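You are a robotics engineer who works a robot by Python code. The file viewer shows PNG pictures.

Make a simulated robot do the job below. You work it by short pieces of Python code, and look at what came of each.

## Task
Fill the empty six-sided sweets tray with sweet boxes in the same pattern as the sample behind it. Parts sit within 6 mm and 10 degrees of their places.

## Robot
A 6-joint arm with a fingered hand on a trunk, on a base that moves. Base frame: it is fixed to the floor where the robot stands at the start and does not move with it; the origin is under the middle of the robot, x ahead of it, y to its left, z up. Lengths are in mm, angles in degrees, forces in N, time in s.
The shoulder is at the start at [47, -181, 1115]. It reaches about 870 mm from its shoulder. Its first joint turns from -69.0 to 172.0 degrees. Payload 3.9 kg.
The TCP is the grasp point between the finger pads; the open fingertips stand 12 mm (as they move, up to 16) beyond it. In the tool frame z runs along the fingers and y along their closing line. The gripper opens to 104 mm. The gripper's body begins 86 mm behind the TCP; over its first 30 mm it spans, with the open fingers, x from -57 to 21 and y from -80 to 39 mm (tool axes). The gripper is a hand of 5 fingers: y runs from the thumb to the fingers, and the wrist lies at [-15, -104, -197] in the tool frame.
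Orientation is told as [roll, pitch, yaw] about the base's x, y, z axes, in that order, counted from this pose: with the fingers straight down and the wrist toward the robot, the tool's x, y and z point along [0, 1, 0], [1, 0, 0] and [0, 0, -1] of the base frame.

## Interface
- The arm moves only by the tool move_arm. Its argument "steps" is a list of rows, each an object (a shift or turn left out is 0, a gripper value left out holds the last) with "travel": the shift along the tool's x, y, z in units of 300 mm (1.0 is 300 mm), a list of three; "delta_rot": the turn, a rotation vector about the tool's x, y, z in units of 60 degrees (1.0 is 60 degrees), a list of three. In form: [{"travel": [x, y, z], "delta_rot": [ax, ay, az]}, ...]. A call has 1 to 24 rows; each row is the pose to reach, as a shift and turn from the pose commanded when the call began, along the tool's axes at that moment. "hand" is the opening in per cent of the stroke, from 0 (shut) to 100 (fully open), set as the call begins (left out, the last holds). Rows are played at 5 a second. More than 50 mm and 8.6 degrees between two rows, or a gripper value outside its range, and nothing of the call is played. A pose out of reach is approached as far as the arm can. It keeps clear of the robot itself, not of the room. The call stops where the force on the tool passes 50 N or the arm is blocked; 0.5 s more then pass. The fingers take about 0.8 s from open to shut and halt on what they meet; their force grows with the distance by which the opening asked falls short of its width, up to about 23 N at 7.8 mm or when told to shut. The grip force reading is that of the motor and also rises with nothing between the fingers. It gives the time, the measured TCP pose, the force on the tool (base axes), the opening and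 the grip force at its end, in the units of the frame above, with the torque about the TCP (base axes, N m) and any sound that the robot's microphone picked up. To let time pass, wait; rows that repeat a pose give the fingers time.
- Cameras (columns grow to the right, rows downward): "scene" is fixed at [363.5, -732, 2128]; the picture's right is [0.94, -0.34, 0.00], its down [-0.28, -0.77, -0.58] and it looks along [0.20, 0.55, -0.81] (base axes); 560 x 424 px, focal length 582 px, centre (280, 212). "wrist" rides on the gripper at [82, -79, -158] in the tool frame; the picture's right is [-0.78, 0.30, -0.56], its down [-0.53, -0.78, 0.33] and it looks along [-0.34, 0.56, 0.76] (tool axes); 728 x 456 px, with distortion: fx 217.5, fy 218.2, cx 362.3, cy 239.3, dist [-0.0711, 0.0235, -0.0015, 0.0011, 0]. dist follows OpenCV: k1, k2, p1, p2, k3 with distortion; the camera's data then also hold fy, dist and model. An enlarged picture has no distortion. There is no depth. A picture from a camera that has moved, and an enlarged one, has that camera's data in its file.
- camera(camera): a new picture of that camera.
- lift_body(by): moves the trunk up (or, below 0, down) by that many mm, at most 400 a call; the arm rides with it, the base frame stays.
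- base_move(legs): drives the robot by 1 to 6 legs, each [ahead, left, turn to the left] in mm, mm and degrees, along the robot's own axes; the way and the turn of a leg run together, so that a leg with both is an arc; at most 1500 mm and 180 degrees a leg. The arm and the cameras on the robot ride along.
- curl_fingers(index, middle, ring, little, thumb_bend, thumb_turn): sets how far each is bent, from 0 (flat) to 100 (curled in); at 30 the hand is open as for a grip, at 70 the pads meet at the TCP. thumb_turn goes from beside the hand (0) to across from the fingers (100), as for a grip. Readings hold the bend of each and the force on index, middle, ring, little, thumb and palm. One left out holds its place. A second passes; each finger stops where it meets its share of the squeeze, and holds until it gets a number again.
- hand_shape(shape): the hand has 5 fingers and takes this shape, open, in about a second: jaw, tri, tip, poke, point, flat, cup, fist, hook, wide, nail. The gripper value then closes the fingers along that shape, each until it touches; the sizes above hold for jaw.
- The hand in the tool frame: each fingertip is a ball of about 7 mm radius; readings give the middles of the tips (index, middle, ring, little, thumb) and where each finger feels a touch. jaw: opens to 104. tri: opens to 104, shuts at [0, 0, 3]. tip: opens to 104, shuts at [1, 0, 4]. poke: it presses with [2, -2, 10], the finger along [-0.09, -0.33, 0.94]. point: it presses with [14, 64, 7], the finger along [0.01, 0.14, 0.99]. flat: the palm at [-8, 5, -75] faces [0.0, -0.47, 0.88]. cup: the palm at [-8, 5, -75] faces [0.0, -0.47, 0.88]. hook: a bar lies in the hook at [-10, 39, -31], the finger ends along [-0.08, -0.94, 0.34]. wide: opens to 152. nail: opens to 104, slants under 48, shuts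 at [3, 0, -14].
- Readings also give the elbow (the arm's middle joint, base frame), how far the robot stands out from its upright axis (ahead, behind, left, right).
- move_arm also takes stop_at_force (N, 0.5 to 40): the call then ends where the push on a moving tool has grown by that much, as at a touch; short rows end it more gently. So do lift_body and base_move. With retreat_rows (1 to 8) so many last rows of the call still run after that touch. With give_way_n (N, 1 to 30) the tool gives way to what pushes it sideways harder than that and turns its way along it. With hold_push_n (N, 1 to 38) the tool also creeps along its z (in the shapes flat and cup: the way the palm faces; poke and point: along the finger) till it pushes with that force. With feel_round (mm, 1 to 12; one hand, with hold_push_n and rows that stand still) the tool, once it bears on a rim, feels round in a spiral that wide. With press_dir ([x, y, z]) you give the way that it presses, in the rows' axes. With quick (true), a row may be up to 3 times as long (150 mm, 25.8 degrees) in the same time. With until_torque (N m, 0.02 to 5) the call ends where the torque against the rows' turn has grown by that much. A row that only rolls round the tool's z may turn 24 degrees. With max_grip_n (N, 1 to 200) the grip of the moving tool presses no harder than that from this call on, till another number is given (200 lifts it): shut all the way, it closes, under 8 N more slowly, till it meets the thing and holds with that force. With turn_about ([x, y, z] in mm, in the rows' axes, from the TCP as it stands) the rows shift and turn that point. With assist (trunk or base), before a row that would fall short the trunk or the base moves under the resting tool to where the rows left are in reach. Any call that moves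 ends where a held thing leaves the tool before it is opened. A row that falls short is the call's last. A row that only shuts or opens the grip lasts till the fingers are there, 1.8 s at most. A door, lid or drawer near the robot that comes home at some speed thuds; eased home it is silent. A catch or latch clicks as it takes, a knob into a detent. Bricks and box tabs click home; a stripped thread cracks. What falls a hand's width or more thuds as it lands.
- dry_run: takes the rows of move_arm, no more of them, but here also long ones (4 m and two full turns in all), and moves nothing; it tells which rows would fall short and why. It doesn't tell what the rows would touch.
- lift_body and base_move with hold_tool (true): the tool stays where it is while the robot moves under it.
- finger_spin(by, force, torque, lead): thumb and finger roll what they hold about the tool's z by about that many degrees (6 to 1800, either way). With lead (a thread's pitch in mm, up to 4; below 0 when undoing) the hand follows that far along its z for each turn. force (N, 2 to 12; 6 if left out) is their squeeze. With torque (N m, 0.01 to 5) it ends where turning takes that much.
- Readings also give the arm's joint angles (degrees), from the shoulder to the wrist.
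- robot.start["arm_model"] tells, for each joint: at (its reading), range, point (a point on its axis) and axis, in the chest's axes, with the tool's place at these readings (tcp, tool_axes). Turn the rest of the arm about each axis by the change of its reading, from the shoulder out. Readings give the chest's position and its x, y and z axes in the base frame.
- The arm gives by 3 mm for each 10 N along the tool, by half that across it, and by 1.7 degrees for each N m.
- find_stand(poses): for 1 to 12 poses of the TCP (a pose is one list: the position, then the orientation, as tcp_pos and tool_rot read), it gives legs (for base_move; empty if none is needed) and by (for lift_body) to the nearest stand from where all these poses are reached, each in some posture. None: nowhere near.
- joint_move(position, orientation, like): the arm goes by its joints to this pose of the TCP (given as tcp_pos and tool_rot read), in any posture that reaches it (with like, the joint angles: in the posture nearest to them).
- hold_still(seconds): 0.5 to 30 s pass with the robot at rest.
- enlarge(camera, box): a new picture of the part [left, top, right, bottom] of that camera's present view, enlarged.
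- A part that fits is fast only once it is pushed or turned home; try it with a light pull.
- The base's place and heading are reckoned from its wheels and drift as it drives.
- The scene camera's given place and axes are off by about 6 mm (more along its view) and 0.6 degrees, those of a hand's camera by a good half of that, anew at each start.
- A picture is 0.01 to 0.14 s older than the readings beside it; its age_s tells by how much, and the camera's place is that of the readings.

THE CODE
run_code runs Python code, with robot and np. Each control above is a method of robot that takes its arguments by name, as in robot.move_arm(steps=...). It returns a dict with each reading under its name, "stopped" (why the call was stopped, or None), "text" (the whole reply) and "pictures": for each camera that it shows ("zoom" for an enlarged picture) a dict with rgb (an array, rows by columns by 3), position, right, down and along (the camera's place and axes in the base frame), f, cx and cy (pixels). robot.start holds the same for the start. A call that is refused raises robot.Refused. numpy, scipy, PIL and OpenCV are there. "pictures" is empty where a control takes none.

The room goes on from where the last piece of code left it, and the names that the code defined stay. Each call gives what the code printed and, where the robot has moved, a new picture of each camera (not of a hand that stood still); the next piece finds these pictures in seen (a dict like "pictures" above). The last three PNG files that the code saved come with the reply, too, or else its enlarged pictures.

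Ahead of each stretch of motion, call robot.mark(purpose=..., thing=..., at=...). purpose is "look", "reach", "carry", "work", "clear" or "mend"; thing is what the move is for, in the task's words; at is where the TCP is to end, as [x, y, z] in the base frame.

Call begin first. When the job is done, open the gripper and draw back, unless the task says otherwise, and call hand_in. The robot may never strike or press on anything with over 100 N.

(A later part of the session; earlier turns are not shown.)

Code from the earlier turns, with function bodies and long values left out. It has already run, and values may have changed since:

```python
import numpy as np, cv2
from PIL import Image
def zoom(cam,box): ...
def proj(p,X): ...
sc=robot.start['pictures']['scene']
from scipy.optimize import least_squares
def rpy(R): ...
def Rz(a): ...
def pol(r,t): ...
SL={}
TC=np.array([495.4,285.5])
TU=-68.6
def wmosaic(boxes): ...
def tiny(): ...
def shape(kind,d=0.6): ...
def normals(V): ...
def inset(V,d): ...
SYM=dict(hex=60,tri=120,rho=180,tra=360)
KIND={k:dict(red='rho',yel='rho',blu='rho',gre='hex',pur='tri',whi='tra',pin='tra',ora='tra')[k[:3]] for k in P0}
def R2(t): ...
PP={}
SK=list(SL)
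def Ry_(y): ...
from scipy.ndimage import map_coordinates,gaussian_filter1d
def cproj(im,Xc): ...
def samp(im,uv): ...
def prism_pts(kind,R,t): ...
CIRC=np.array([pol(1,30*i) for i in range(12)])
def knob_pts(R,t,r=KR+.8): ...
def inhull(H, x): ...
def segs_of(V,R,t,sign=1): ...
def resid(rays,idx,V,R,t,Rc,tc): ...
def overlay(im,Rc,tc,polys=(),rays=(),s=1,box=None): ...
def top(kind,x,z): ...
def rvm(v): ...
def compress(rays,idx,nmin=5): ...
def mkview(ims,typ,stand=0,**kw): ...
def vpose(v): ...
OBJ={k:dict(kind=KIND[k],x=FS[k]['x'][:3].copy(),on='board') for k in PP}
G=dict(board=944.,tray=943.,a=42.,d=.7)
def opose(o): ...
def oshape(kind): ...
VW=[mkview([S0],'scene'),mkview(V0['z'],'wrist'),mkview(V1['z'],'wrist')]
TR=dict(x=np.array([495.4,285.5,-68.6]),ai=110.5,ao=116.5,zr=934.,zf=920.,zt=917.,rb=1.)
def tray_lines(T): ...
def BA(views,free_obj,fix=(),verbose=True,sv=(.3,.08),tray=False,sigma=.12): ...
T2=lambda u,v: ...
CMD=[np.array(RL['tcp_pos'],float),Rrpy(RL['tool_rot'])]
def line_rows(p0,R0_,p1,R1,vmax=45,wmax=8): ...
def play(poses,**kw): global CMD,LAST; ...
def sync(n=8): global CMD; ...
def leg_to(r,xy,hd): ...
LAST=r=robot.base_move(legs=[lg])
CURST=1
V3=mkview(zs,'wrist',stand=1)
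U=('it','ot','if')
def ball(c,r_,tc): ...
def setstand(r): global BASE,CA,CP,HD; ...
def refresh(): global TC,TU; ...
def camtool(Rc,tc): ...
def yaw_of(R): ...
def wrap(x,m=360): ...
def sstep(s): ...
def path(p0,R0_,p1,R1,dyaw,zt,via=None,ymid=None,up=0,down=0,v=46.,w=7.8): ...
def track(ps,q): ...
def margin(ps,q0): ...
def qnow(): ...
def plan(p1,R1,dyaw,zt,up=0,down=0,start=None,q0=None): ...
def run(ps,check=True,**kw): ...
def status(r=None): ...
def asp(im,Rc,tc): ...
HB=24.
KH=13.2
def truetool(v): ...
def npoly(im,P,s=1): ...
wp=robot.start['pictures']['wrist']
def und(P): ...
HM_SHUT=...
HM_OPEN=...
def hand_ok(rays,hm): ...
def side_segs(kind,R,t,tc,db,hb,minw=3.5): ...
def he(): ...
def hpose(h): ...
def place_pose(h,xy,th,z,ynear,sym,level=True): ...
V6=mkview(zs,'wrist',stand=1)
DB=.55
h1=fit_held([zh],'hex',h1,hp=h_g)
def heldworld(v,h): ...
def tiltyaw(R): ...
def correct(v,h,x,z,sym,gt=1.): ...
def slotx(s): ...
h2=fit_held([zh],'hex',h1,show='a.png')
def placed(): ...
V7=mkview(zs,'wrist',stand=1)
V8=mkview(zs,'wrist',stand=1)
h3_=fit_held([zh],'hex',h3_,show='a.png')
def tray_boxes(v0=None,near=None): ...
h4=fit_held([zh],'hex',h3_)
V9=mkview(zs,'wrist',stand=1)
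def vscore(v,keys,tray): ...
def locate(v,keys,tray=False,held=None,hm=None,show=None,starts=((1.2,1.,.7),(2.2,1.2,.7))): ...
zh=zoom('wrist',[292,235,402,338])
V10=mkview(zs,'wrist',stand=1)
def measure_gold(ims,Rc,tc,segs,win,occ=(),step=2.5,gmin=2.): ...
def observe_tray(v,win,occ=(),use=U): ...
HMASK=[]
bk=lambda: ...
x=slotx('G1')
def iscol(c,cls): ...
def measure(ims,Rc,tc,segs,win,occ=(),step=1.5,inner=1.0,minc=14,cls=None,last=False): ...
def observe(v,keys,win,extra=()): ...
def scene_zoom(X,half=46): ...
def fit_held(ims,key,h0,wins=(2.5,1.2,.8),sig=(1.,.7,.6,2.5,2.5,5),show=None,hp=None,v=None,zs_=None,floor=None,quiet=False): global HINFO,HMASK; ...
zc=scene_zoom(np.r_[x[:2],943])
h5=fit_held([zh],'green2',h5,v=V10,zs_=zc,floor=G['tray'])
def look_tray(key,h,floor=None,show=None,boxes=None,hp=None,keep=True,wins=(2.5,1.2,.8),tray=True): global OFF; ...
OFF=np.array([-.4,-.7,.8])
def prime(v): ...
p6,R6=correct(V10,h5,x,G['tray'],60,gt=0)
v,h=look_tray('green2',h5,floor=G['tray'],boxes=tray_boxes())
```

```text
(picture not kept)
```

```python
p,R=CMD
r=play([(p,R)],hand=8.3);print(r['text']);status()
v,h=look_tray('green2',h,floor=G['tray'],boxes=tray_boxes());correct(v,h,x,G['tray'],60);tiny()
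```

```text
time_s: 25.8
tcp_pos: [553.9, 347.6, 954.8]
tool_rot: [0.2, -3.0, 84.6]
ft_force: [-0.5, -1.1, 1.1]
mean force: [-0.26, -0.57, 1.28]
ft_torque: [-0.04, 0.02, -0.01]
gripper_width: 10.1
grasp_force: 4.8
shape: tip
bend: [67.0, 95.0, 97.0, 97.0, 66.0, 100.0]
finger forces: [5.1, 0.0, 0.1, 0.1, 5.9, 0.1]
fingertips: [[1.0, 10.3, 4.2], [-8.5, -3.5, -49.7], [-25.1, -7.3, -58.2], [-36.2, -7.8, -64.3], [0.3, -13.4, 2.8]]
touch: [[2.6, 5.7, 3.1], -, -, -, [1.7, -9.0, 3.7]]
joint angles: [46.4, -3.6, 0.0, 55.2, 10.1, -63.6, -19.4]
elbow: [383.2, -29.0, 1132.2]
joints allow a turn about the tool's z of: [80.0, -30.0]
trunk travel left (down, up): [-439.0, 19.0]
robot x, y, heading: [120.1, -201.9, 64.9]
stands out: [726.0, 296.0, 294.0, 284.0]
chest position: [111.8, -227.3, 1334.7]
chest axes: [[0.4269, 0.9043, -0.0031], [-0.9043, 0.4269, 0.0018], [0.0029, 0.002, 1.0]]
t 25.8 cmd [552.77 346.73 953.85] [ 0.2  -3.   84.61] | read-cmd [1.13 0.87 0.95] | cam-cmd [-0.06 -0.9   0.12] [ 0.08  0.19 -0.22] | F [-0.5, -1.1, 1.1] w 10.1 g 4.8 tips [1.0, 10.3, 4.2] [0.3, -13.4, 2.8]
score 15.7 locate n 16 mad 0.01 d [ 0.73 -0.23 -0.3   0.02  0.04 -0.03] bad []
held [  2.25  -2.13  12.12  -0.41   3.03 145.18] +- [0.08 0.09 0.15 0.23 0.16 0.29] edges [(0, [0, 1, 3, 4, 5]), (0, [0, 1, 2, 3, 4, 5])] res 5.3
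held at [550.73 344.78 942.59] yaw err -2.07 tilt [-0.2  -0.15] xy err [0.55 0.02] true-cmd [ 0.4  -0.66  0.94] [ 0.04  0.16 -0.2 ]
at 26 s; pictures: scene, wrist, t.png
```

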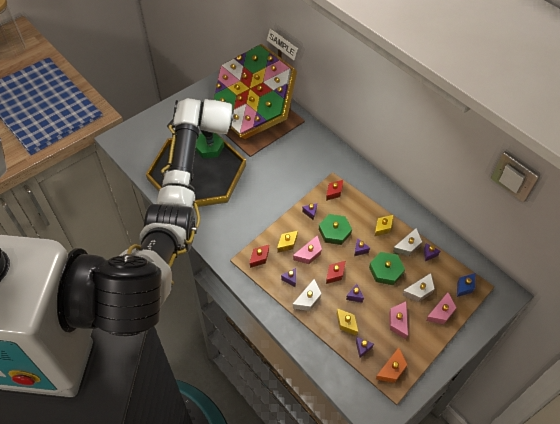

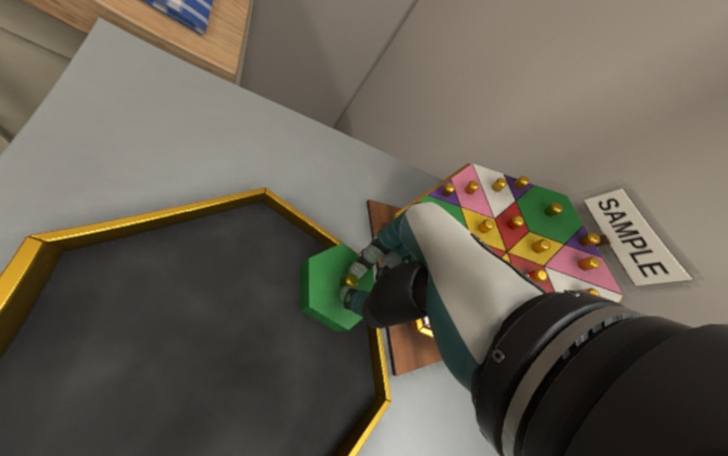

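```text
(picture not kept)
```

```python
p7,R7=correct(v,h,x+[0,0,.3],G['tray'],60,gt=0);p7[2]=CMD[0][2]+.5
play([(p7,R7)]);status();print(LAST['finger forces'])
v,h=look_tray('green2',h,floor=G['tray'],boxes=tray_boxes());correct(v,h,x,G['tray'],60);tiny()
```

```text
held at [550.73 344.78 942.59] yaw err -2.37 tilt [-0.2  -0.15] xy err [0.55 0.02] true-cmd [ 0.4  -0.66  0.94] [ 0.04  0.16 -0.2 ]
t 26.5 cmd [552.16 346.81 954.35] [ 0.2  -3.   86.98] | read-cmd [-0.16 -0.31  0.25] | cam-cmd [-1.03  0.19  0.2 ] [0.03 0.25 0.18] | F [-0.8, 0.4, 0.5] w 8.6 g 2.1 tips [0.9, 11.3, 3.0] [1.1, -12.5, 2.8]
[3.2, 0.0, 0.1, 0.1, 2.9, 0.1]
score 15.6 locate n 16 mad 0.01 d [ 0.56  0.25 -0.32 -0.02  0.05  0.08] bad []
held [  2.45  -2.17  12.31  -0.28   2.81 144.84] +- [0.08 0.09 0.14 0.23 0.16 0.26] edges [(0, [0, 1, 3, 4, 5]), (0, [0, 1, 2, 5])] res 1.3
held at [549.14 345.27 942.68] yaw err 0.25 tilt [-0.02 -0.05] xy err [-1.04  0.52] true-cmd [-0.44 -0.09  0.72] [0.04 0.21 0.09]
at 26 s; pictures: scene, wrist, t.png
```

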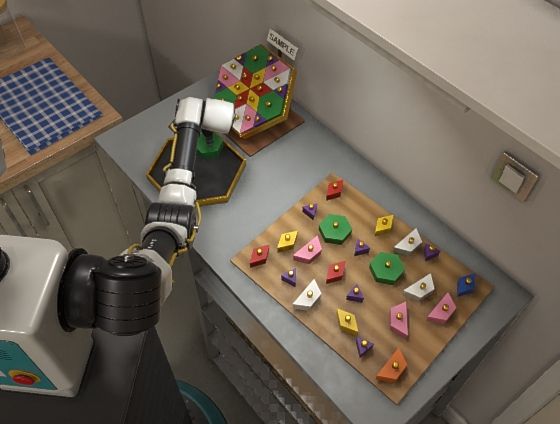

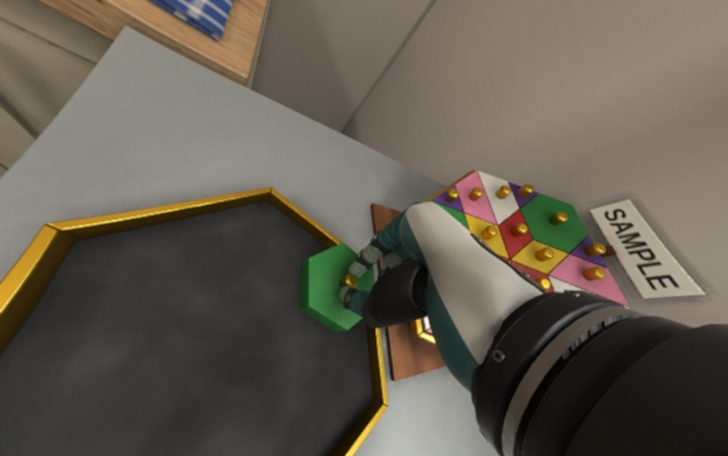

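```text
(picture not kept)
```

```python
robot.mark(purpose='carry',thing='green six-sided sweet box',at=[554,347,954])
xo=x+np.r_[pol(1.4,TU+120),0]
p8,R8=correct(v,h,xo,G['tray'],60,gt=0);p8[2]=CMD[0][2];R8=CMD[1]
play([(p8,R8)]);status();print(LAST['finger forces'])
v,h=look_tray('green2',h,floor=G['tray'],boxes=tray_boxes());correct(v,h,x,G['tray'],60);tiny()
```

```text
held at [549.14 345.27 942.68] yaw err 0.25 tilt [-0.02 -0.05] xy err [-1.91 -0.58] true-cmd [-0.44 -0.09  0.72] [0.04 0.21 0.09]
t 27.2 cmd [554.08 347.38 954.35] [ 0.2  -3.   86.98] | read-cmd [0.12 1.02 0.75] | cam-cmd [ 0.29 -1.05  0.35] [0.1  0.02 0.13] | F [-0.2, -0.2, 0.1] w 9.8 g 3.3 tips [0.9, 11.3, 3.0] [0.1, -12.9, 3.7]
[2.9, 0.0, 0.0, 0.0, 2.5, 0.1]
score 15.5 locate n 16 mad 0.01 d [-0.51 -0.42 -0.89 -0.04 -0.06  0.04] bad []
held [  2.58  -2.17  12.17  -0.42   2.92 145.51] +- [0.07 0.08 0.14 0.22 0.16 0.25] edges [(0, [0, 1, 3, 4, 5]), (0, [0, 1, 2, 3, 5])] res 1.0
held at [550.6  344.45 942.82] yaw err 0.92 tilt [ 0.01 -0.07] xy err [ 0.41 -0.31] true-cmd [-0.76 -1.52  0.72] [0.15 0.07 0.09]
at 27 s; pictures: scene, wrist, t.png
```

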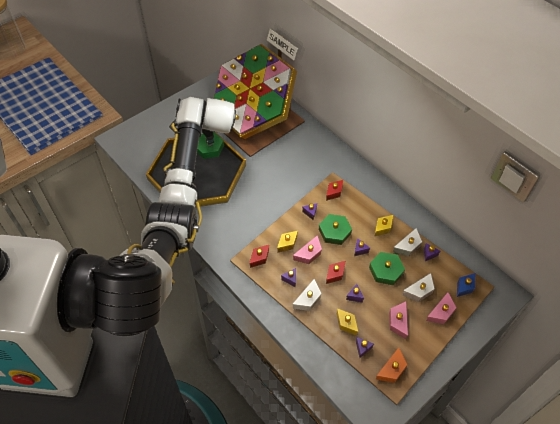

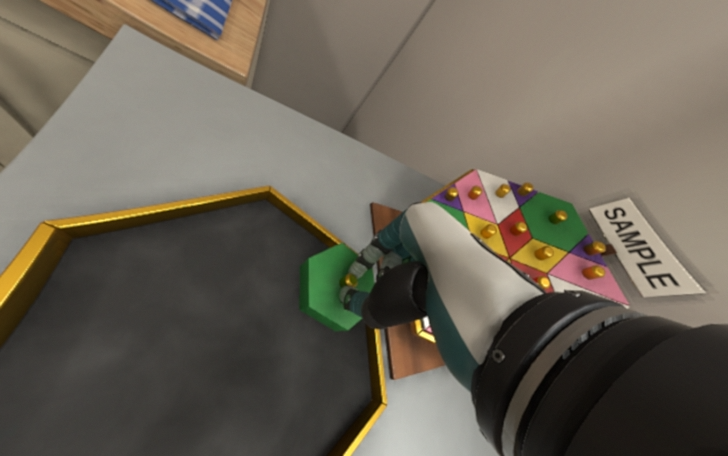

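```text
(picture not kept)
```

```python
NAME=dict(gre='green six-sided',red='red diamond',yel='yellow diamond',whi='white trapezoid',pin='pink trapezoid',pur='purple triangle')
nm=lambda k:NAME[k[:3]]+' sweet box'
GRASP=np.array([1.2,-1.7,12.6]);OPEN=22;GRIP=7.5
def grasp_pose(k,y):
    R=Ry_(y);return np.r_[OBJ[k]['x'][:2],G[OBJ[k]['on']]]-R@GRASP,R
def setplaced(key,v,h,slot):
    Rw,tw,_,_=heldworld(v,h);OBJ[key]=dict(kind=KIND[key],x=np.r_[tw[:2],tiltyaw(Rw)[1]],on='tray',slot=slot)
def release(key):
    p,R=CMD;robot.mark(purpose='clear',thing=nm(key),at=(p+[0,0,20]).round().tolist())
    play([(p,R),(p+[0,0,1.],R),(p+[0,0,8],R),(p+[0,0,20],R)],hand=OPEN)
def goto_pick(k,yr,dyaw=None):
    y=HD+yr;p,R=grasp_pose(k,y);p=p-OFF+[0,0,20]
    y0=wrap(yaw_of(CMD[1])-HD);dyaw=yr-y0
    ps,m=plan(p,R,dyaw,1000,up=3,down=10)
    robot.mark(purpose='reach',thing=nm(k),at=(p-[0,0,20]).round().tolist())
    run(ps);status()
def wproj(v,X):
    Rc,tc=vpose(v);return proj(dict(wp,position=tc,right=Rc[:,0],down=Rc[:,1],along=Rc[:,2]),X)
def scene_update(keys=None,show=False,wins=(2.5,1.2,.8)):
    keys=placed() if keys is None else keys
    zz=[zoom('scene',[144,128,206,175]),zoom('scene',[190,128,252,175]),zoom('scene',[144,165,206,212]),zoom('scene',[190,165,252,212])] if len(keys)>3 else [scene_zoom(np.r_[OBJ[k]['x'][:2],G['tray']],34) for k in keys]
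    v=dict(VW[0],ims=zz,obs={});Rc,tc=vpose(v);out={}
    for k in keys:
        o=OBJ[k];x0=o['x'].copy();V=oshape(o['kind']);okk=True
        for w in wins:
            R,t=opose(o);occ=[knob_pts(*opose(OBJ[j])) for j in placed() if np.linalg.norm(OBJ[j]['x'][:2]-o['x'][:2])<70]
            rays,idx=measure(zz,Rc,tc,segs_of(V,R,t),w,occ=occ,cls=k[:3],step=1.);c=compress(rays,idx,6) if len(idx) else []
            if len(c)<4:okk=False;break
            ry=np.array([a_[1] for a_ in c]);ix=np.array([a_[0] for a_ in c]);wt=np.array([a_[2] for a_ in c])
            s=least_squares(lambda x:np.r_[wt*resid(ry,ix,V,Rz(x[2]),np.r_[x[:2],G['tray']],Rc,tc)/.15,(x-x0)/[1.5,1.5,4]],o['x'],loss='soft_l1',f_scale=2.);o['x']=s.x
        if not okk:o['x']=x0;print(k,'not seen');continue
        e=o['x']-slotx(o['slot']);e[2]=wrap(e[2],SYM[o['kind']]);d=o['x']-x0
        print('%-7s %s err (%.1f %.1f %.1f) moved (%.1f %.1f %.1f) edges %d res %.2f'%(k,o['slot'],*e,*d,len(c)//2,np.abs(s.fun[:-3]).max()*.15))
    if show:
        z=zoom('scene',[140,122,256,214]);Image.fromarray(overlay(z,Rc,tc,[top(OBJ[k]['kind'],OBJ[k]['x'],G['tray']) for k in placed()] if show==1 else [],s=2.2)).save('s.png')
setplaced('green2',v,h,'G1');release('green2')
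goto_pick('pur6',-85)
scene_update(show=1)
```

```text
plan rows 17 margin 14.7 dq 9.8 via (0, 0) q [ 29.  49.  50.   9. -70.  62.]
t 33.0 cmd [ 961.92 -162.62  974.53] [ -0.     0.   -20.25] | read-cmd [1.48 0.32 1.17] | cam-cmd [ 1.3  -1.37  0.63] [-0.12  0.37 -0.08] | F [0.2, -0.2, 0.4] w 22.2 g 0.0 tips [-0.1, 18.1, 3.7] [0.2, -18.7, 3.1]
green2  G1 err (0.6 -0.2 1.0) moved (0.2 0.1 0.0) edges 6 res 0.08
at 33 s; pictures: scene, wrist, s.png
```

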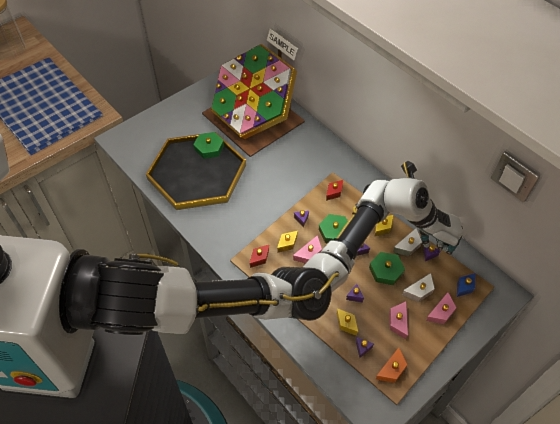

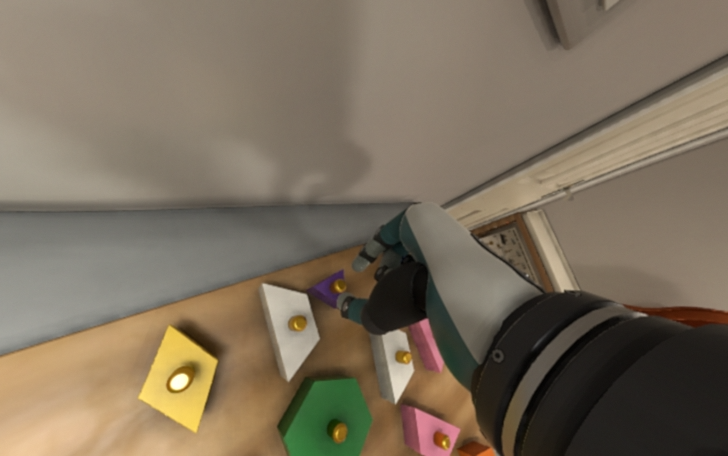

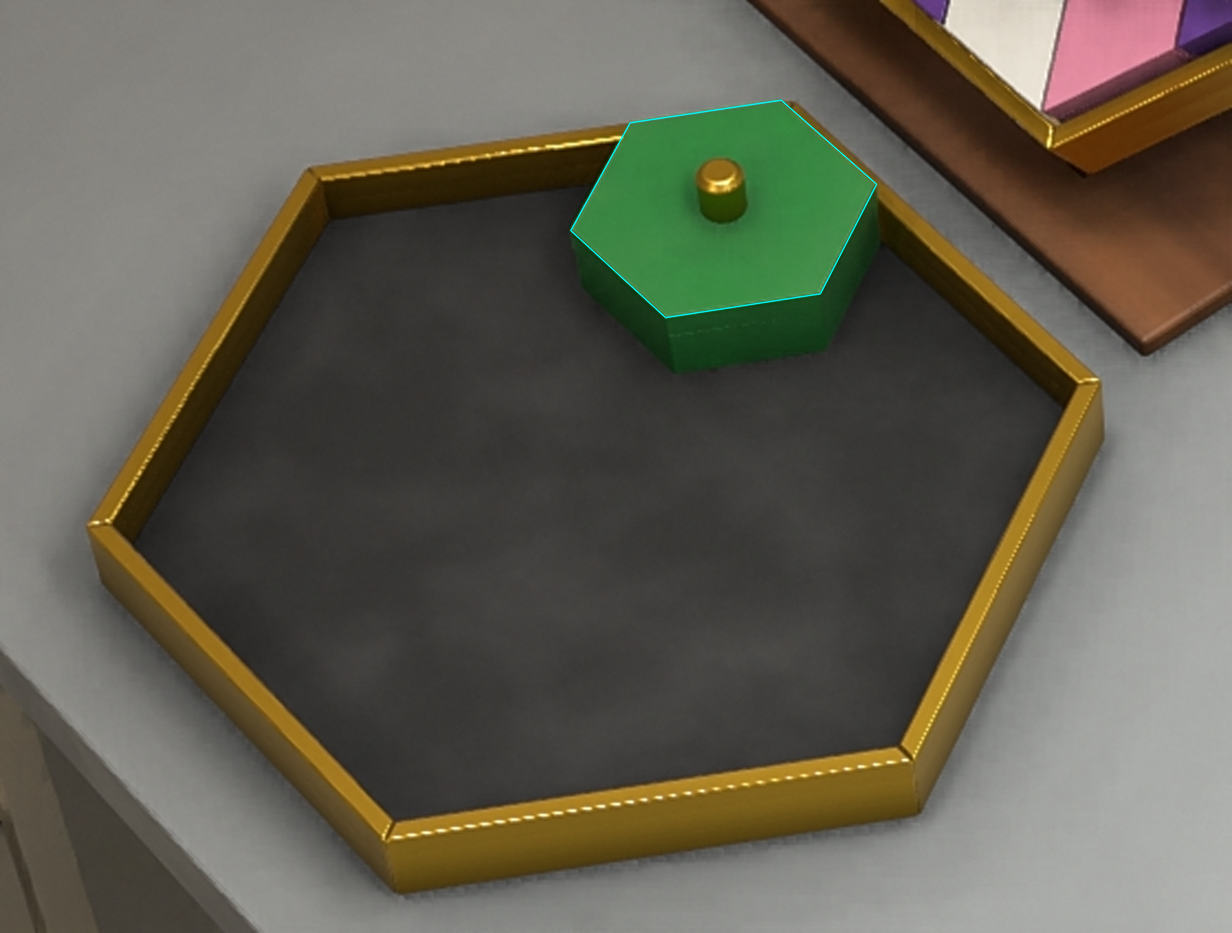

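```python
z=zoom('scene',[245,170,375,270]);Rc,tc=vpose(VW[0])
Image.fromarray(overlay(z,Rc,tc,[top(OBJ[k]['kind'],OBJ[k]['x'],G['board']) for k in bk()],s=2)).save('a.png')
print(LAST['text'])
```

```text
time_s: 33.0
tcp_pos: [963.4, -162.3, 975.7]
tool_rot: [-0.1, 0.2, -20.3]
ft_force: [0.2, -0.2, 0.4]
ft_torque: [-0.01, 0.02, -0.03]
gripper_width: 22.2
grasp_force: 0.0
shape: tip
bend: [61.0, 93.0, 95.0, 96.0, 61.0, 100.0]
finger forces: [0.1, 0.0, 0.0, 0.0, 0.1, 0.0]
fingertips: [[-0.1, 18.1, 3.7], [-8.4, -3.9, -47.0], [-24.4, -7.0, -55.6], [-36.0, -8.1, -62.2], [0.2, -18.7, 3.1]]
joint angles: [27.8, 49.6, 0.0, 52.4, 10.1, -72.0, 62.2]
elbow: [568.9, -264.1, 1160.5]
joints allow a turn about the tool's z of: [20.0, -70.0]
trunk travel left (down, up): [-439.0, 19.0]
robot x, y, heading: [120.1, -201.9, 64.9]
stands out: [443.0, 296.0, 294.0, 789.0]
chest position: [114.5, -231.5, 1336.1]
chest axes: [[0.4269, 0.9043, -0.0022], [-0.9043, 0.427, 0.0043], [0.0048, 0.0002, 1.0]]
at 33 s; pictures: a.png
```

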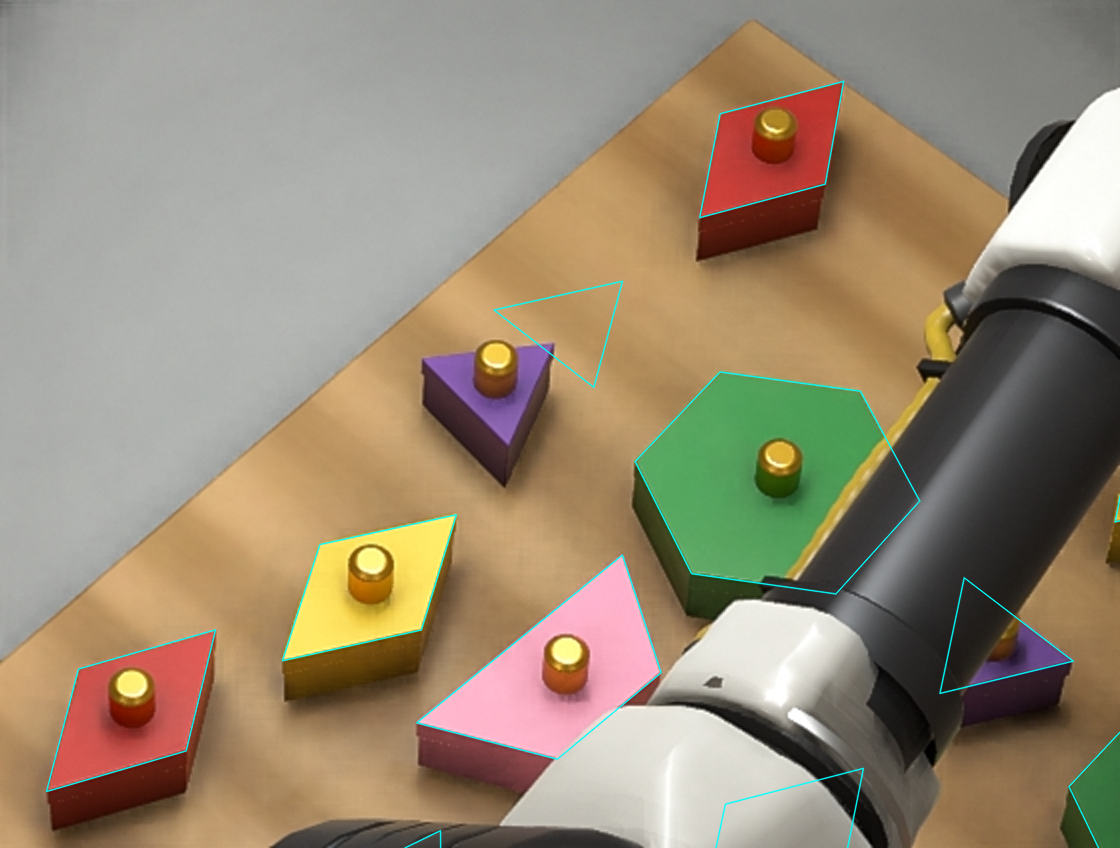

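```python
def search_piece(ims,Rc,tc,k,x0,z,rng_=40,st=1.5,dth=60,sth=4,hm=None):
    V=oshape(KIND[k]);N=normals(V);Pl=np.array([V[i]+s*(V[(i+1)%len(V)]-V[i]) for i in range(len(V)) for s in np.linspace(.1,.9,7)]);Nl=np.repeat(N,7,0)
    g=np.arange(-rng_,rng_+.01,st);sh=np.array([(a_,b_) for a_ in g for b_ in g]);best=(-1,None);im=ims[0];o=max(1.,st*.8)
    for th in x0[2]+np.arange(-dth,dth+.01,sth):
        f=lambda d:samp(im,cproj(im,(np.c_[(((Pl+d*Nl)@R2(th).T)[None]+x0[:2]+sh[:,None]).reshape(-1,2),np.full(len(sh)*len(Pl),z)]-tc)@Rc).reshape(len(sh),-1,2))
        ci,co=f(-o),f(o);s=(iscol(ci,k[:3])*np.sqrt(np.minimum(np.linalg.norm(ci-co,axis=2),90))).sum(1)
        if s.max()>best[0]:best=(s.max(),np.r_[x0[:2]+sh[s.argmax()],th])
    return best[1]
def refine_piece(ims,Rc,tc,k,x0,z,wins=(2.,1.2,.8),hm=(),pri=(3,3,6)):
    global HMASK
    HMASK=list(hm);x=np.array(x0,float);V=oshape(KIND[k])
    for w in wins:
        R,t=Rz(x[2]),np.r_[x[:2],z];rays,idx=measure(ims,Rc,tc,segs_of(V,R,t),w,occ=[knob_pts(R,t)],cls=k[:3],step=1.);c=compress(rays,idx,6) if len(idx) else []
        if len(c)<4:HMASK=[];return None,0,9
        ry=np.array([a_[1] for a_ in c]);ix=np.array([a_[0] for a_ in c]);wt=np.array([a_[2] for a_ in c])
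        s=least_squares(lambda x_:np.r_[wt*resid(ry,ix,V,Rz(x_[2]),np.r_[x_[:2],z],Rc,tc)/.15,(x_-x0)/pri],x,loss='soft_l1',f_scale=2.);x=s.x
    HMASK=[];return x,len(c)//2,np.abs(s.fun[:-3]).max()*.15
def board_update(k,wide=False):
    o=OBJ[k];z=scene_zoom(np.r_[o['x'][:2],G['board']]);Rc,tc=vpose(VW[0]);x0=o['x']
    if wide:x0=search_piece([z],Rc,tc,k,x0,G['board'])
    x_,n,e=refine_piece([z],Rc,tc,k,x0,G['board'])
    print('board',k,None if x_ is None else x_-o['x'],'edges',n,'res %.2f'%e)
    if x_ is not None and n>=min(3,len(shape(o['kind']))-1) and e<.5 and(wide or np.abs(x_-o['x']).max()>1):o['x']=x_;PP[k]=x_.copy()
    return x_ is not None and e<.5
board_update('pur2',wide=True)
def auto_boxes(v,h=None,key=None,nb=3):
    # zoom boxes that cover most of the known edges near the hand
    X=[];W=[]
    ontray=np.linalg.norm(CMD[0][:2]-TC)<160
    for k in (placed() if ontray else bk()):
        if k==key and h is not None:continue
        for A,B_,N in segs_of(oshape(OBJ[k]['kind']),*opose(OBJ[k])):
            for s in(.2,.5,.8):X.append(A+s*(B_-A));W.append(1.)
    if ontray:
        for (n_,i),(A,B_,_) in tray_lines(TR).items():
            if n_=='ot':
                for s in np.linspace(.1,.9,9):X.append(A+s*(B_-A));W.append(2.5)
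    X=np.array(X);W=np.array(W)*np.exp(-np.linalg.norm(X[:,:2]-CMD[0][:2],axis=1)/130);Rc,tc=vpose(v);Xc=(X-tc)@Rc
    m=(Xc[:,2]>30)&(np.abs(Xc[:,:2]/Xc[:,2:]).max(1)<1.7);m[m]&=hand_ok(Xc[m]/Xc[m,2:],HM_SHUT);uv=wproj(v,X[m]);W=W[m]
    W[(uv[:,0]>295)&(uv[:,0]<400)&(uv[:,1]>248)&(uv[:,1]<322)]*=.1;out=[]
    for b in range(nb):
        best=(0,None)
        for x0 in range(0,560,15):
            for y0 in range(0,352,13):
                s=W[(uv[:,0]>x0+5)&(uv[:,0]<x0+160)&(uv[:,1]>y0+5)&(uv[:,1]<y0+100)].sum()
                if s>best[0]:best=(s,[x0,y0,x0+165,y0+105])
        if best[0]<.5:break
        x0,y0=best[1][:2];out.append(best[1]);W[(uv[:,0]>x0+5)&(uv[:,0]<x0+160)&(uv[:,1]>y0+5)&(uv[:,1]<y0+100)]=0
    return out
def look_pick(k,show=False):
    global OFF
    zh=zoom('wrist',[280,240,395,335]);v=mkview([zh],'wrist',stand=CURST);prime(v);v['ims']+=wmosaic(auto_boxes(v,nb=2))
    near=[j for j in bk() if np.linalg.norm(OBJ[j]['x'][:2]-CMD[0][:2])<190]
    locate(v,near,starts=((1.5,1.,.7),(3,1.5,.7)))
    Rc,tc=vpose(v);x_,n,e=refine_piece([zh],Rc,tc,k,OBJ[k]['x'],G['board'],hm=HM_OPEN,wins=(1.5,1,.8))
    print('target',k,None if x_ is None else x_-OBJ[k]['x'],'edges',n,'res %.2f'%e)
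    _,_,RT,pT=heldworld(v,np.zeros(6));OFF=pT-CMD[0];print('OFF',OFF,wrap(rpy(RT)-rpy(CMD[1])))
    if show:
        R,t=opose(OBJ[k]);Image.fromarray(overlay(zh,Rc,tc,[top(KIND[k],OBJ[k]['x'],G['board']),np.c_[CIRC*4.2,np.full(12,KH)]@R.T+t]+[top(KIND[j],OBJ[j]['x'],G['board']) for j in near if j!=k],s=1.5)).save('a.png')
    v['x']=x_;v['n']=n;return v
v=look_pick('pur6',show=True)
```

```text
board pur2 [-28.19 -11.77  -7.05] edges 3 res 0.12
score 25.1 locate n 36 mad 0.10 d [ 0.74  1.06  1.54 -0.03  0.09 -0.03] bad [("('pur6', np.int64(0))", 0.6)]
target pur6 [ 0.36 -0.18  0.55] edges 3 res 0.36
OFF [ 0.83 -3.31 -0.32] [-0.22  0.36 -0.11]
at 33 s; pictures: a.png
```

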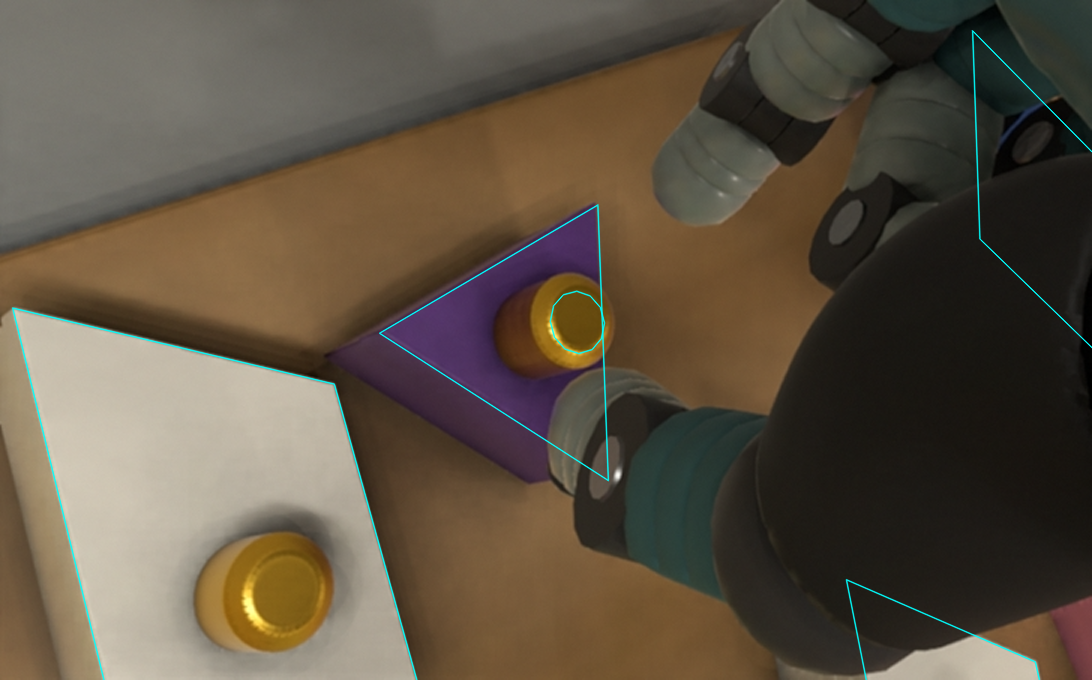

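```python
def grasp(k,v):
    _,_,RT,pT=heldworld(v,np.zeros(6));tgt=np.r_[OBJ[k]['x'][:2],G[OBJ[k]['on']]]
    p=CMD[0]+(tgt-RT@GRASP-pT);R=CMD[1];dz=CMD[0][2]-p[2]
    print('descend by',p-CMD[0])
    r=play([(p+[0,0,dz*.6],R),(p+[0,0,dz*.2],R),(p,R)])
    ff=r['finger forces'];print('F',r['ft_force'],'ff',ff)
    if max(ff)>1.5:print('touching before the pinch');return None
    r=play([(p,R)],hand=GRIP);print('w',r['gripper_width'],'ff',r['finger forces'],'F',r.get('mean force'),r.get('touch'))
    return np.r_[GRASP,0,0,OBJ[k]['x'][2]-yaw_of(RT)]
def look_grip(k,h0,show=True):
    zh=zoom('wrist',[292,235,402,338] if KIND[k] in('hex','tra') else [300,245,400,325])
    h=fit_held([zh],k,h0,sig=(.8,.6,.5,1.5,1.5,4),show='a.png' if show else None);print('vs expected',h-h0);return h
h0=grasp('pur6',v)
if h0 is not None:h=look_grip('pur6',h0)
```

```text
descend by [ -1.5    1.81 -18.97]
F [0.5, -0.2, -0.1] ff [0.1, 0.0, 0.0, 0.1, 0.0, 0.1]
w 11.7 ff [10.6, 0.0, 0.0, 0.0, 10.5, 0.0] F [0.12, 0.07, 0.03] [[1.0, 6.1, 2.9], None, None, None, [0.4, -7.5, 2.0]]
held [  1.51  -1.04  12.43   0.85   1.39 118.69] +- [0.21 0.22 0.49 1.36 0.61 0.48] edges [(0, [0, 2]), (1, [0])] res 0.4
vs expected [ 0.31  0.66 -0.17  0.85  1.39  3.13]
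at 35 s; pictures: scene, wrist, a.png
```

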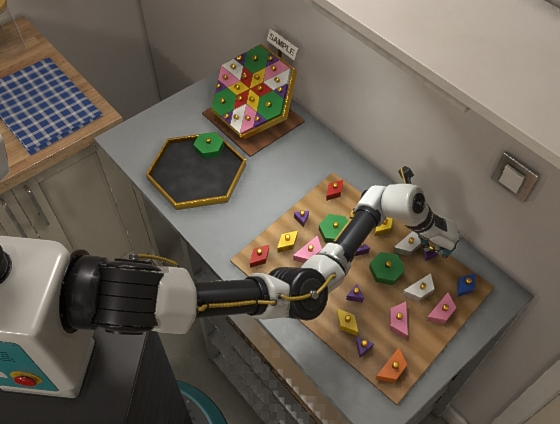

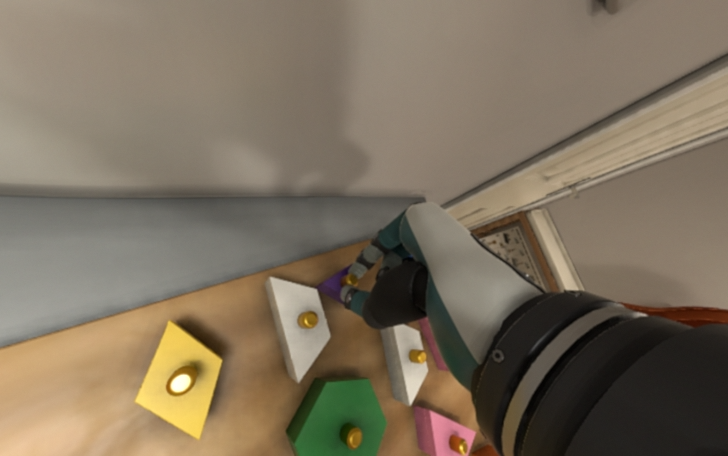

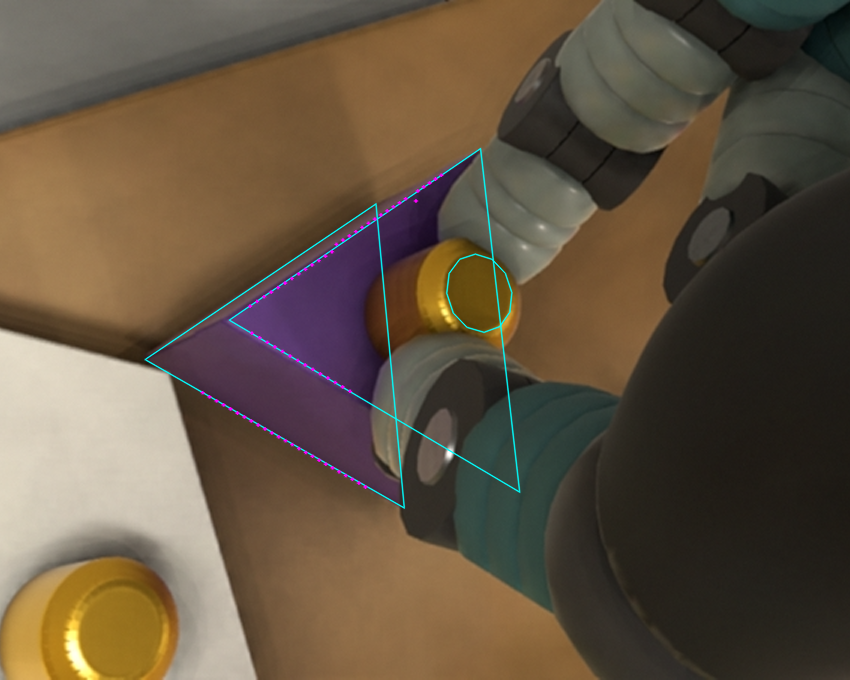

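```python
from scipy.optimize import minimize
LID={k:shape(k,.55) for k in SYM};LN={k:normals(LID[k]) for k in SYM}
def poly(kind,x): R=R2(x[2]);return LID[kind]@R.T+x[:2],LN[kind]@R.T
def sep(A,B_):
    s1=((B_[0]@A[1].T)-(A[0]*A[1]).sum(1)).min(0).max();s2=((A[0]@B_[1].T)-(B_[0]*B_[1]).sum(1)).min(0).max();return max(s1,s2)
def wallgaps(A):
    N=np.array([pol(1,TU+30+60*i) for i in range(6)]);return TR['ai']-((A[0]-TC)@N.T).max(0)
NB=[(s,t) for i,s in enumerate(SK) for t in SK[:i] if sep(poly(SL[s][0],slotx(s)),poly(SL[t][0],slotx(t)))<2.5]
def edge_pairs():
    out=[]
    for s,t in NB:
        A=poly(SL[s][0],slotx(s));B_=poly(SL[t][0],slotx(t))
        for i in range(len(A[0])):
            for j in range(len(B_[0])):
                if A[1][i]@B_[1][j]<-.99 and abs((B_[0][j]-A[0][i])@A[1][i])<2.5:
                    a0,a1=A[0][i],A[0][(i+1)%len(A[0])];e=(a1-a0)/np.linalg.norm(a1-a0);u=sorted([(B_[0][j]-a0)@e,(B_[0][(j+1)%len(B_[0])]-a0)@e]);lo,hi=max(0,u[0]),min(np.linalg.norm(a1-a0),u[1])
                    if hi-lo>10:out+=[(s,t,R2(-TU)@(a0+e*w_-TC),R2(-TU)@A[1][i],(B_[0][j]-a0)@A[1][i]) for w_ in(lo,hi)]
    for s in SK:
        A=poly(SL[s][0],slotx(s))
        for i in range(6):
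            n=pol(1,TU+30+60*i)
            for p in A[0]:
                g=TR['ai']-(p-TC)@n
                if g<2.5:out.append((s,None,R2(-TU)@(p-TC),R2(-TU)@n,g))
    return out
EP=edge_pairs()
def slot_err(k):
    o=OBJ[k];e=o['x']-slotx(o['slot']);e[2]=wrap(e[2],SYM[o['kind']]);return e
def gapmat():
    A=np.zeros((len(EP),63));g0=np.array([e[4] for e in EP])
    for r_,(s,t,p,n,g) in enumerate(EP):
        nw=R2(TU)@n
        for u,sg in((s,-1),(t,1)):
            if u is None:continue
            d=R2(TU)@(p-SL[u][1]);i=SK.index(u);A[r_,3*i:3*i+3]=sg*np.r_[nw,np.radians(1)*(d[0]*nw[1]-d[1]*nw[0])]
    return A,g0
def aim(slot,key=None,snug=.5,verbose=True):
    A,g0=gapmat();done={OBJ[k]['slot']:k for k in placed() if k!=key};e0=np.zeros(63)
    for s,k in done.items():i=SK.index(s);e0[3*i:3*i+3]=slot_err(k)
    free=np.array([s not in done for s in SK for _ in range(3)])
    isd=lambda u:u is None or u in done
    act=np.array([not(isd(s) and isd(t)) for s,t,*_ in EP]);now=np.array([(s==slot and isd(t)) or(t==slot and isd(s)) for s,t,*_ in EP])
    b=np.where(now,snug,0.)
    def f(z):
        e=e0.copy();e[free]=z;w=np.exp(-(A@e+g0+b)[act]/.5);reg=np.tile([.002,.002,.02],21)[free]
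        return w.sum()+(reg*z*z).sum(),-(w/.5)@A[act][:,free]+2*reg*z
    z=minimize(f,np.zeros(free.sum()),jac=True,method='L-BFGS-B').x;e=e0.copy();e[free]=z;i=SK.index(slot);g=A@e+g0
    x=slotx(slot)+e[3*i:3*i+3]
    # entry offset
    best=max(((min(clear(slot,x+np.r_[pol(r_,t_),0],key).values(),default=9)-.25*r_,r_,t_) for r_ in(0,.3,.6,1,1.5,2) for t_ in range(0,360,15)))
    off=pol(best[1],best[2])
    if verbose:print('aim',slot,e[3*i:3*i+3],'gaps',clear(slot,x,key),'future min %.2f'%(g[act&~now].min() if (act&~now).any() else 9),'entry',off,'-> %.2f'%(best[0]+.25*best[1]))
    return x,off
def clear(slot,x,key=None):
    A=poly(SL[slot][0],x);o={}
    for k in placed():
        if k!=key and np.linalg.norm(OBJ[k]['x'][:2]-x[:2])<95:
            g=sep(A,poly(OBJ[k]['kind'],OBJ[k]['x']))
            if g<5:o[OBJ[k]['slot']]=round(float(g),2)
    for i,g in enumerate(wallgaps(A)):
        if g<5:o['w%d'%i]=round(float(g),2)
    return o
def carry(k,slot,h,yr,hov=5):
    x,off=aim(slot,k);sym=SYM[KIND[k]]
    p,R=place_pose(h,x[:2]+off,x[2],G['tray']+24+hov,HD+yr,sym,level=False)
    y0=wrap(yaw_of(CMD[1])-HD);y1=wrap(yaw_of(R)-HD);print('yaw',y0,'->',y1)
    ps,m=plan(p-OFFT,R,y1-y0,1008,up=24,down=15)
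    robot.mark(purpose='carry',thing=nm(k),at=(p-[0,0,24+hov]).round().tolist())
    OBJ[k]['on']='gone';run(ps);status()
    global OFF;OFF=OFFT.copy()
    return x,off
OFFT=np.array([-.2,-.9,.8])
x,off=carry('pur6','T1',h,21)
v,h=look_tray('pur6',h,show=2,wins=(3,1.5,.8));correct(v,h,x+np.r_[off,0],G['tray'],120);
```

```text
aim T1 [0.49 0.04 0.3 ] gaps {'G1': 0.6, 'w1': 0.69} future min 0.87 entry [-0. -2.] -> 1.43
yaw -85.0 -> 18.520243141308015
plan rows 17 margin 14.9 dq 10.9 via (0, 0) q [ 47.   1.  60.  13. -72. -19.]
t 39.0 cmd [590.53 314.47 983.38] [-0.    0.   83.28] | read-cmd [-0.23 -0.27  0.42] | cam-cmd [ 0.16 -1.8   0.78] [-0.01  0.18  0.13] | F [-0.4, -0.2, -0.7] w 10.5 g 5.6 tips [1.1, 12.2, 4.4] [0.2, -13.1, 2.6]
score 25.0 locate n 28 mad 0.04 d [-0.06 -0.32  0.29  0.   -0.    0.01] bad []
held [  1.86  -1.64  12.25   1.54   0.66 115.81] +- [0.13 0.19 0.29 0.96 0.55 0.65] edges [(0, [0, 2]), (1, [0]), (0, [0, 1, 2]), (1, [0])] res 1.6
held at [588.56 311.62 971.76] yaw err -2.76 tilt [-0.65  1.63] xy err [-0.15 -1.1 ] true-cmd [ 0.07 -1.4   0.63] [0.   0.18 0.12]
at 39 s; pictures: scene, wrist, b.png, a.png
```

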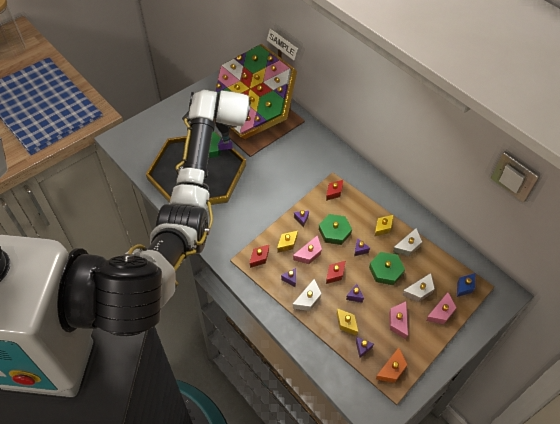

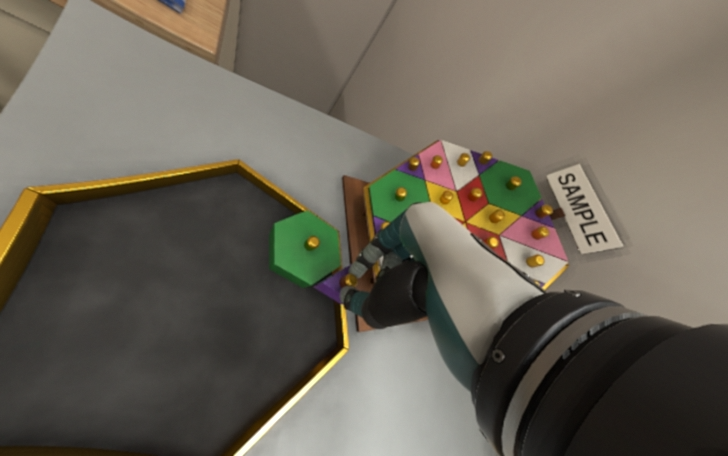

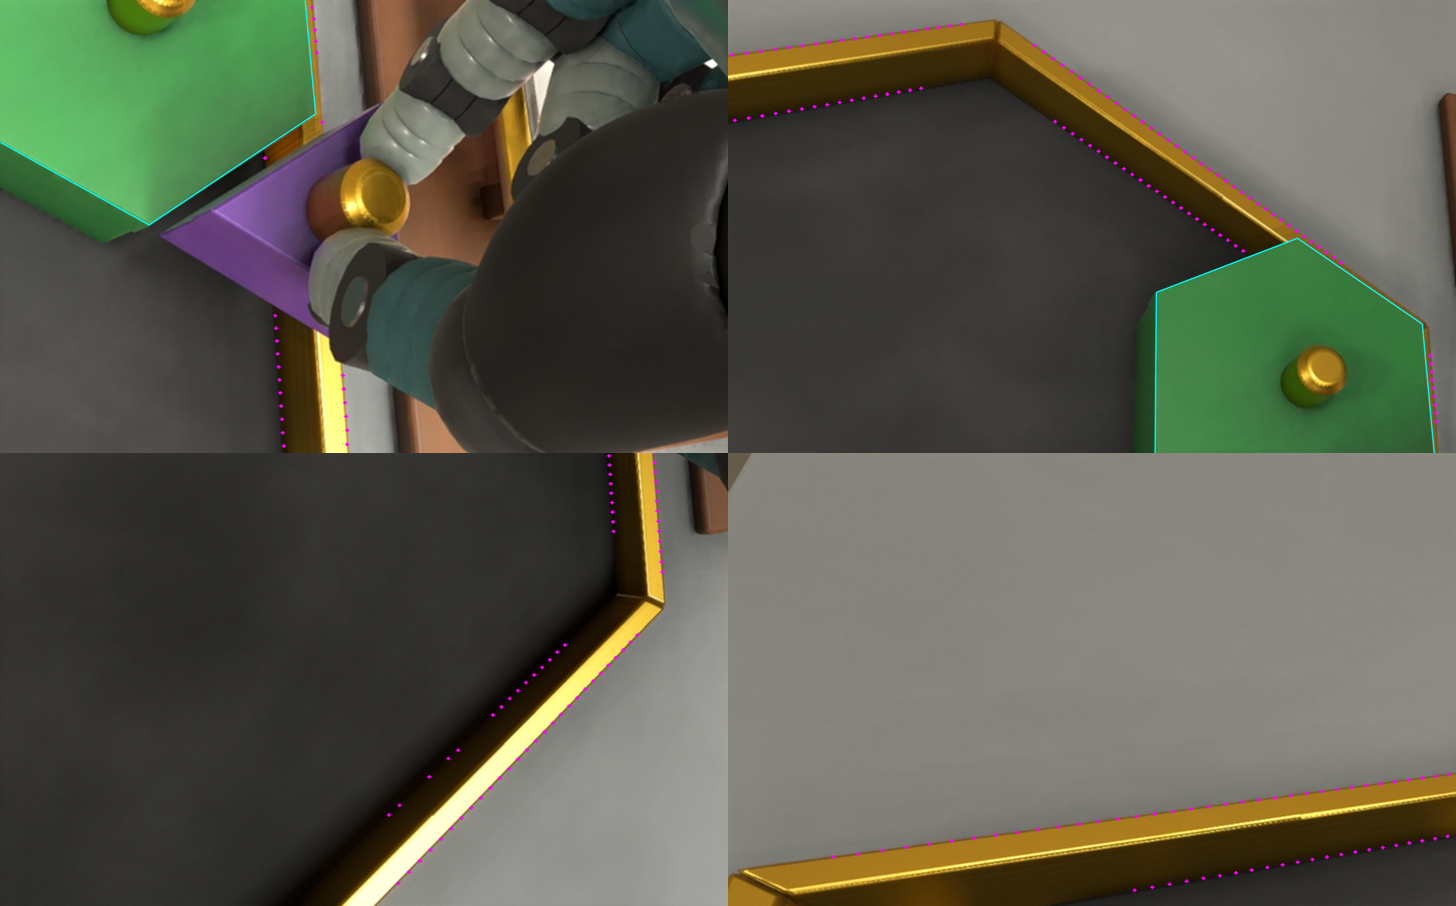

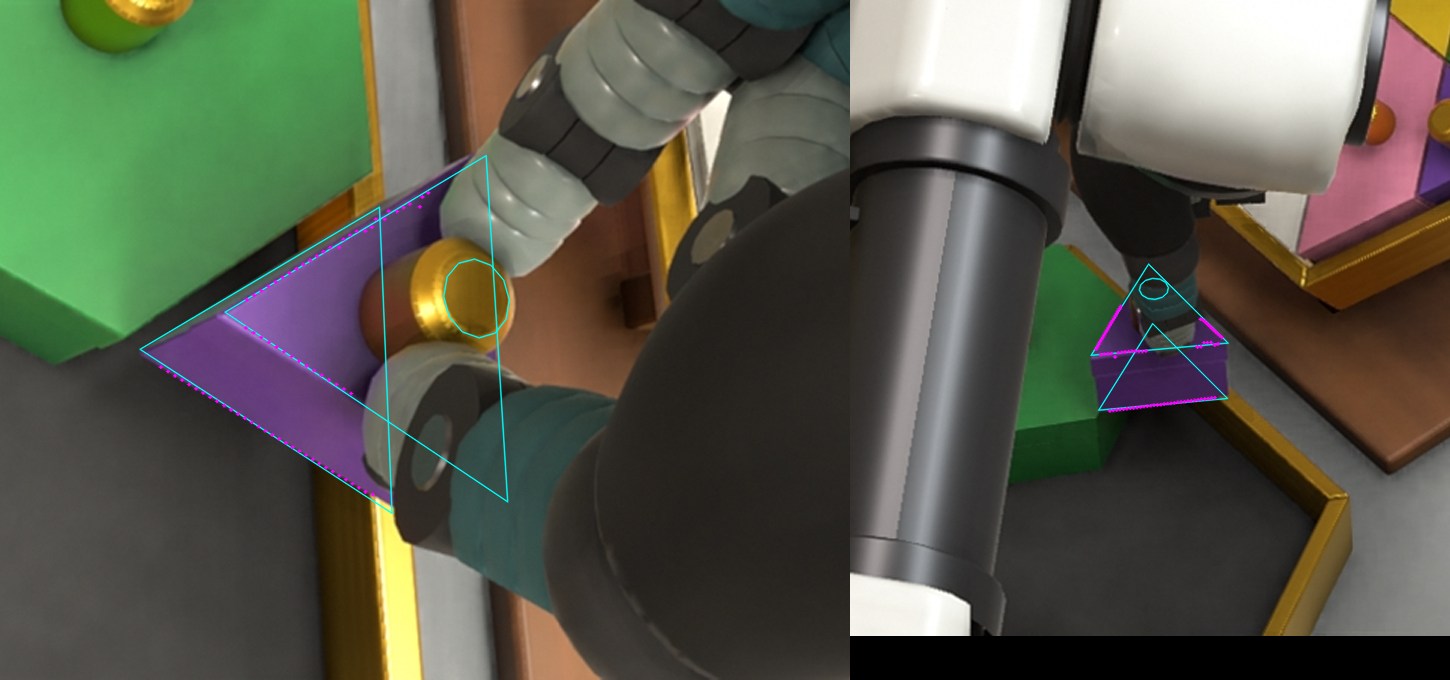

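```python
def lower(k,v,h,x,off,gt=.6,to=-.3,sf=4.):
    sym=SYM[KIND[k]];pe,Re=correct(v,h,x,G['tray'],sym,gt=gt);H=CMD[0][2]-pe[2]
    prof=[(26,1),(21,1),(16,1),(11,.8),(7,.5),(3.5,.2),(1.2,0),(to,0)]
    prof=[(z,f) for z,f in prof if z<H-1 and z>to+.5]+[(to,np.interp(to,[1.2,3.5,7,11,16],[0,.2,.5,.8,1]))]
    r=play([(pe+np.r_[off*f,z],Re) for z,f in prof],stop_at_force=sf)
    if r['stopped']:sync()
    print('F',r['ft_force'],'ff',r['finger forces'],'w',r['gripper_width'])
def check(k,slot,h,x,show=1,floor=True):
    v,h=look_tray(k,h,floor=G['tray'] if floor else None,show=show,wins=(2,1.2,.8));correct(v,h,x,G['tray'],SYM[KIND[k]])
    Rw,tw,_,_=heldworld(v,h);xx=np.r_[tw[:2],tiltyaw(Rw)[1]];e=xx-slotx(slot);e[2]=wrap(e[2],SYM[KIND[k]]);print('vs nominal',e,'gaps',clear(slot,xx,k));return v,h
lower('pur6',v,h,x,off)
v,h=check('pur6','T1',h,x,floor=False)
```

```text
held at [588.56 311.62 971.76] yaw err -2.76 tilt [-0.65  1.63] xy err [-0.15 -3.1 ] true-cmd [ 0.07 -1.4   0.63] [0.   0.18 0.12]
F [0.7, -0.6, 2.7] ff [6.0, 0.1, 0.0, 0.0, 5.9, 0.0] w 9.6
score 23.4 locate n 26 mad 0.03 d [ 0.91  0.2  -0.41 -0.03 -0.01  0.08] bad []
held [  2.72  -1.32  12.42   2.1   -0.52 116.89] +- [0.14 0.22 0.3  1.   1.91 0.57] edges [(0, [0, 2]), (0, [0, 1, 2])] res 2.6
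held at [588.36 314.93 942.52] yaw err 0.80 tilt [1.01 1.16] xy err [-0.35  0.21] true-cmd [ 0.57 -1.59  0.88] [ 0.06  0.09 -0.17]
vs nominal [0.14 0.26 1.11] gaps {'G1': 0.36, 'w1': 0.66}
at 41 s; pictures: scene, wrist, a.png
```

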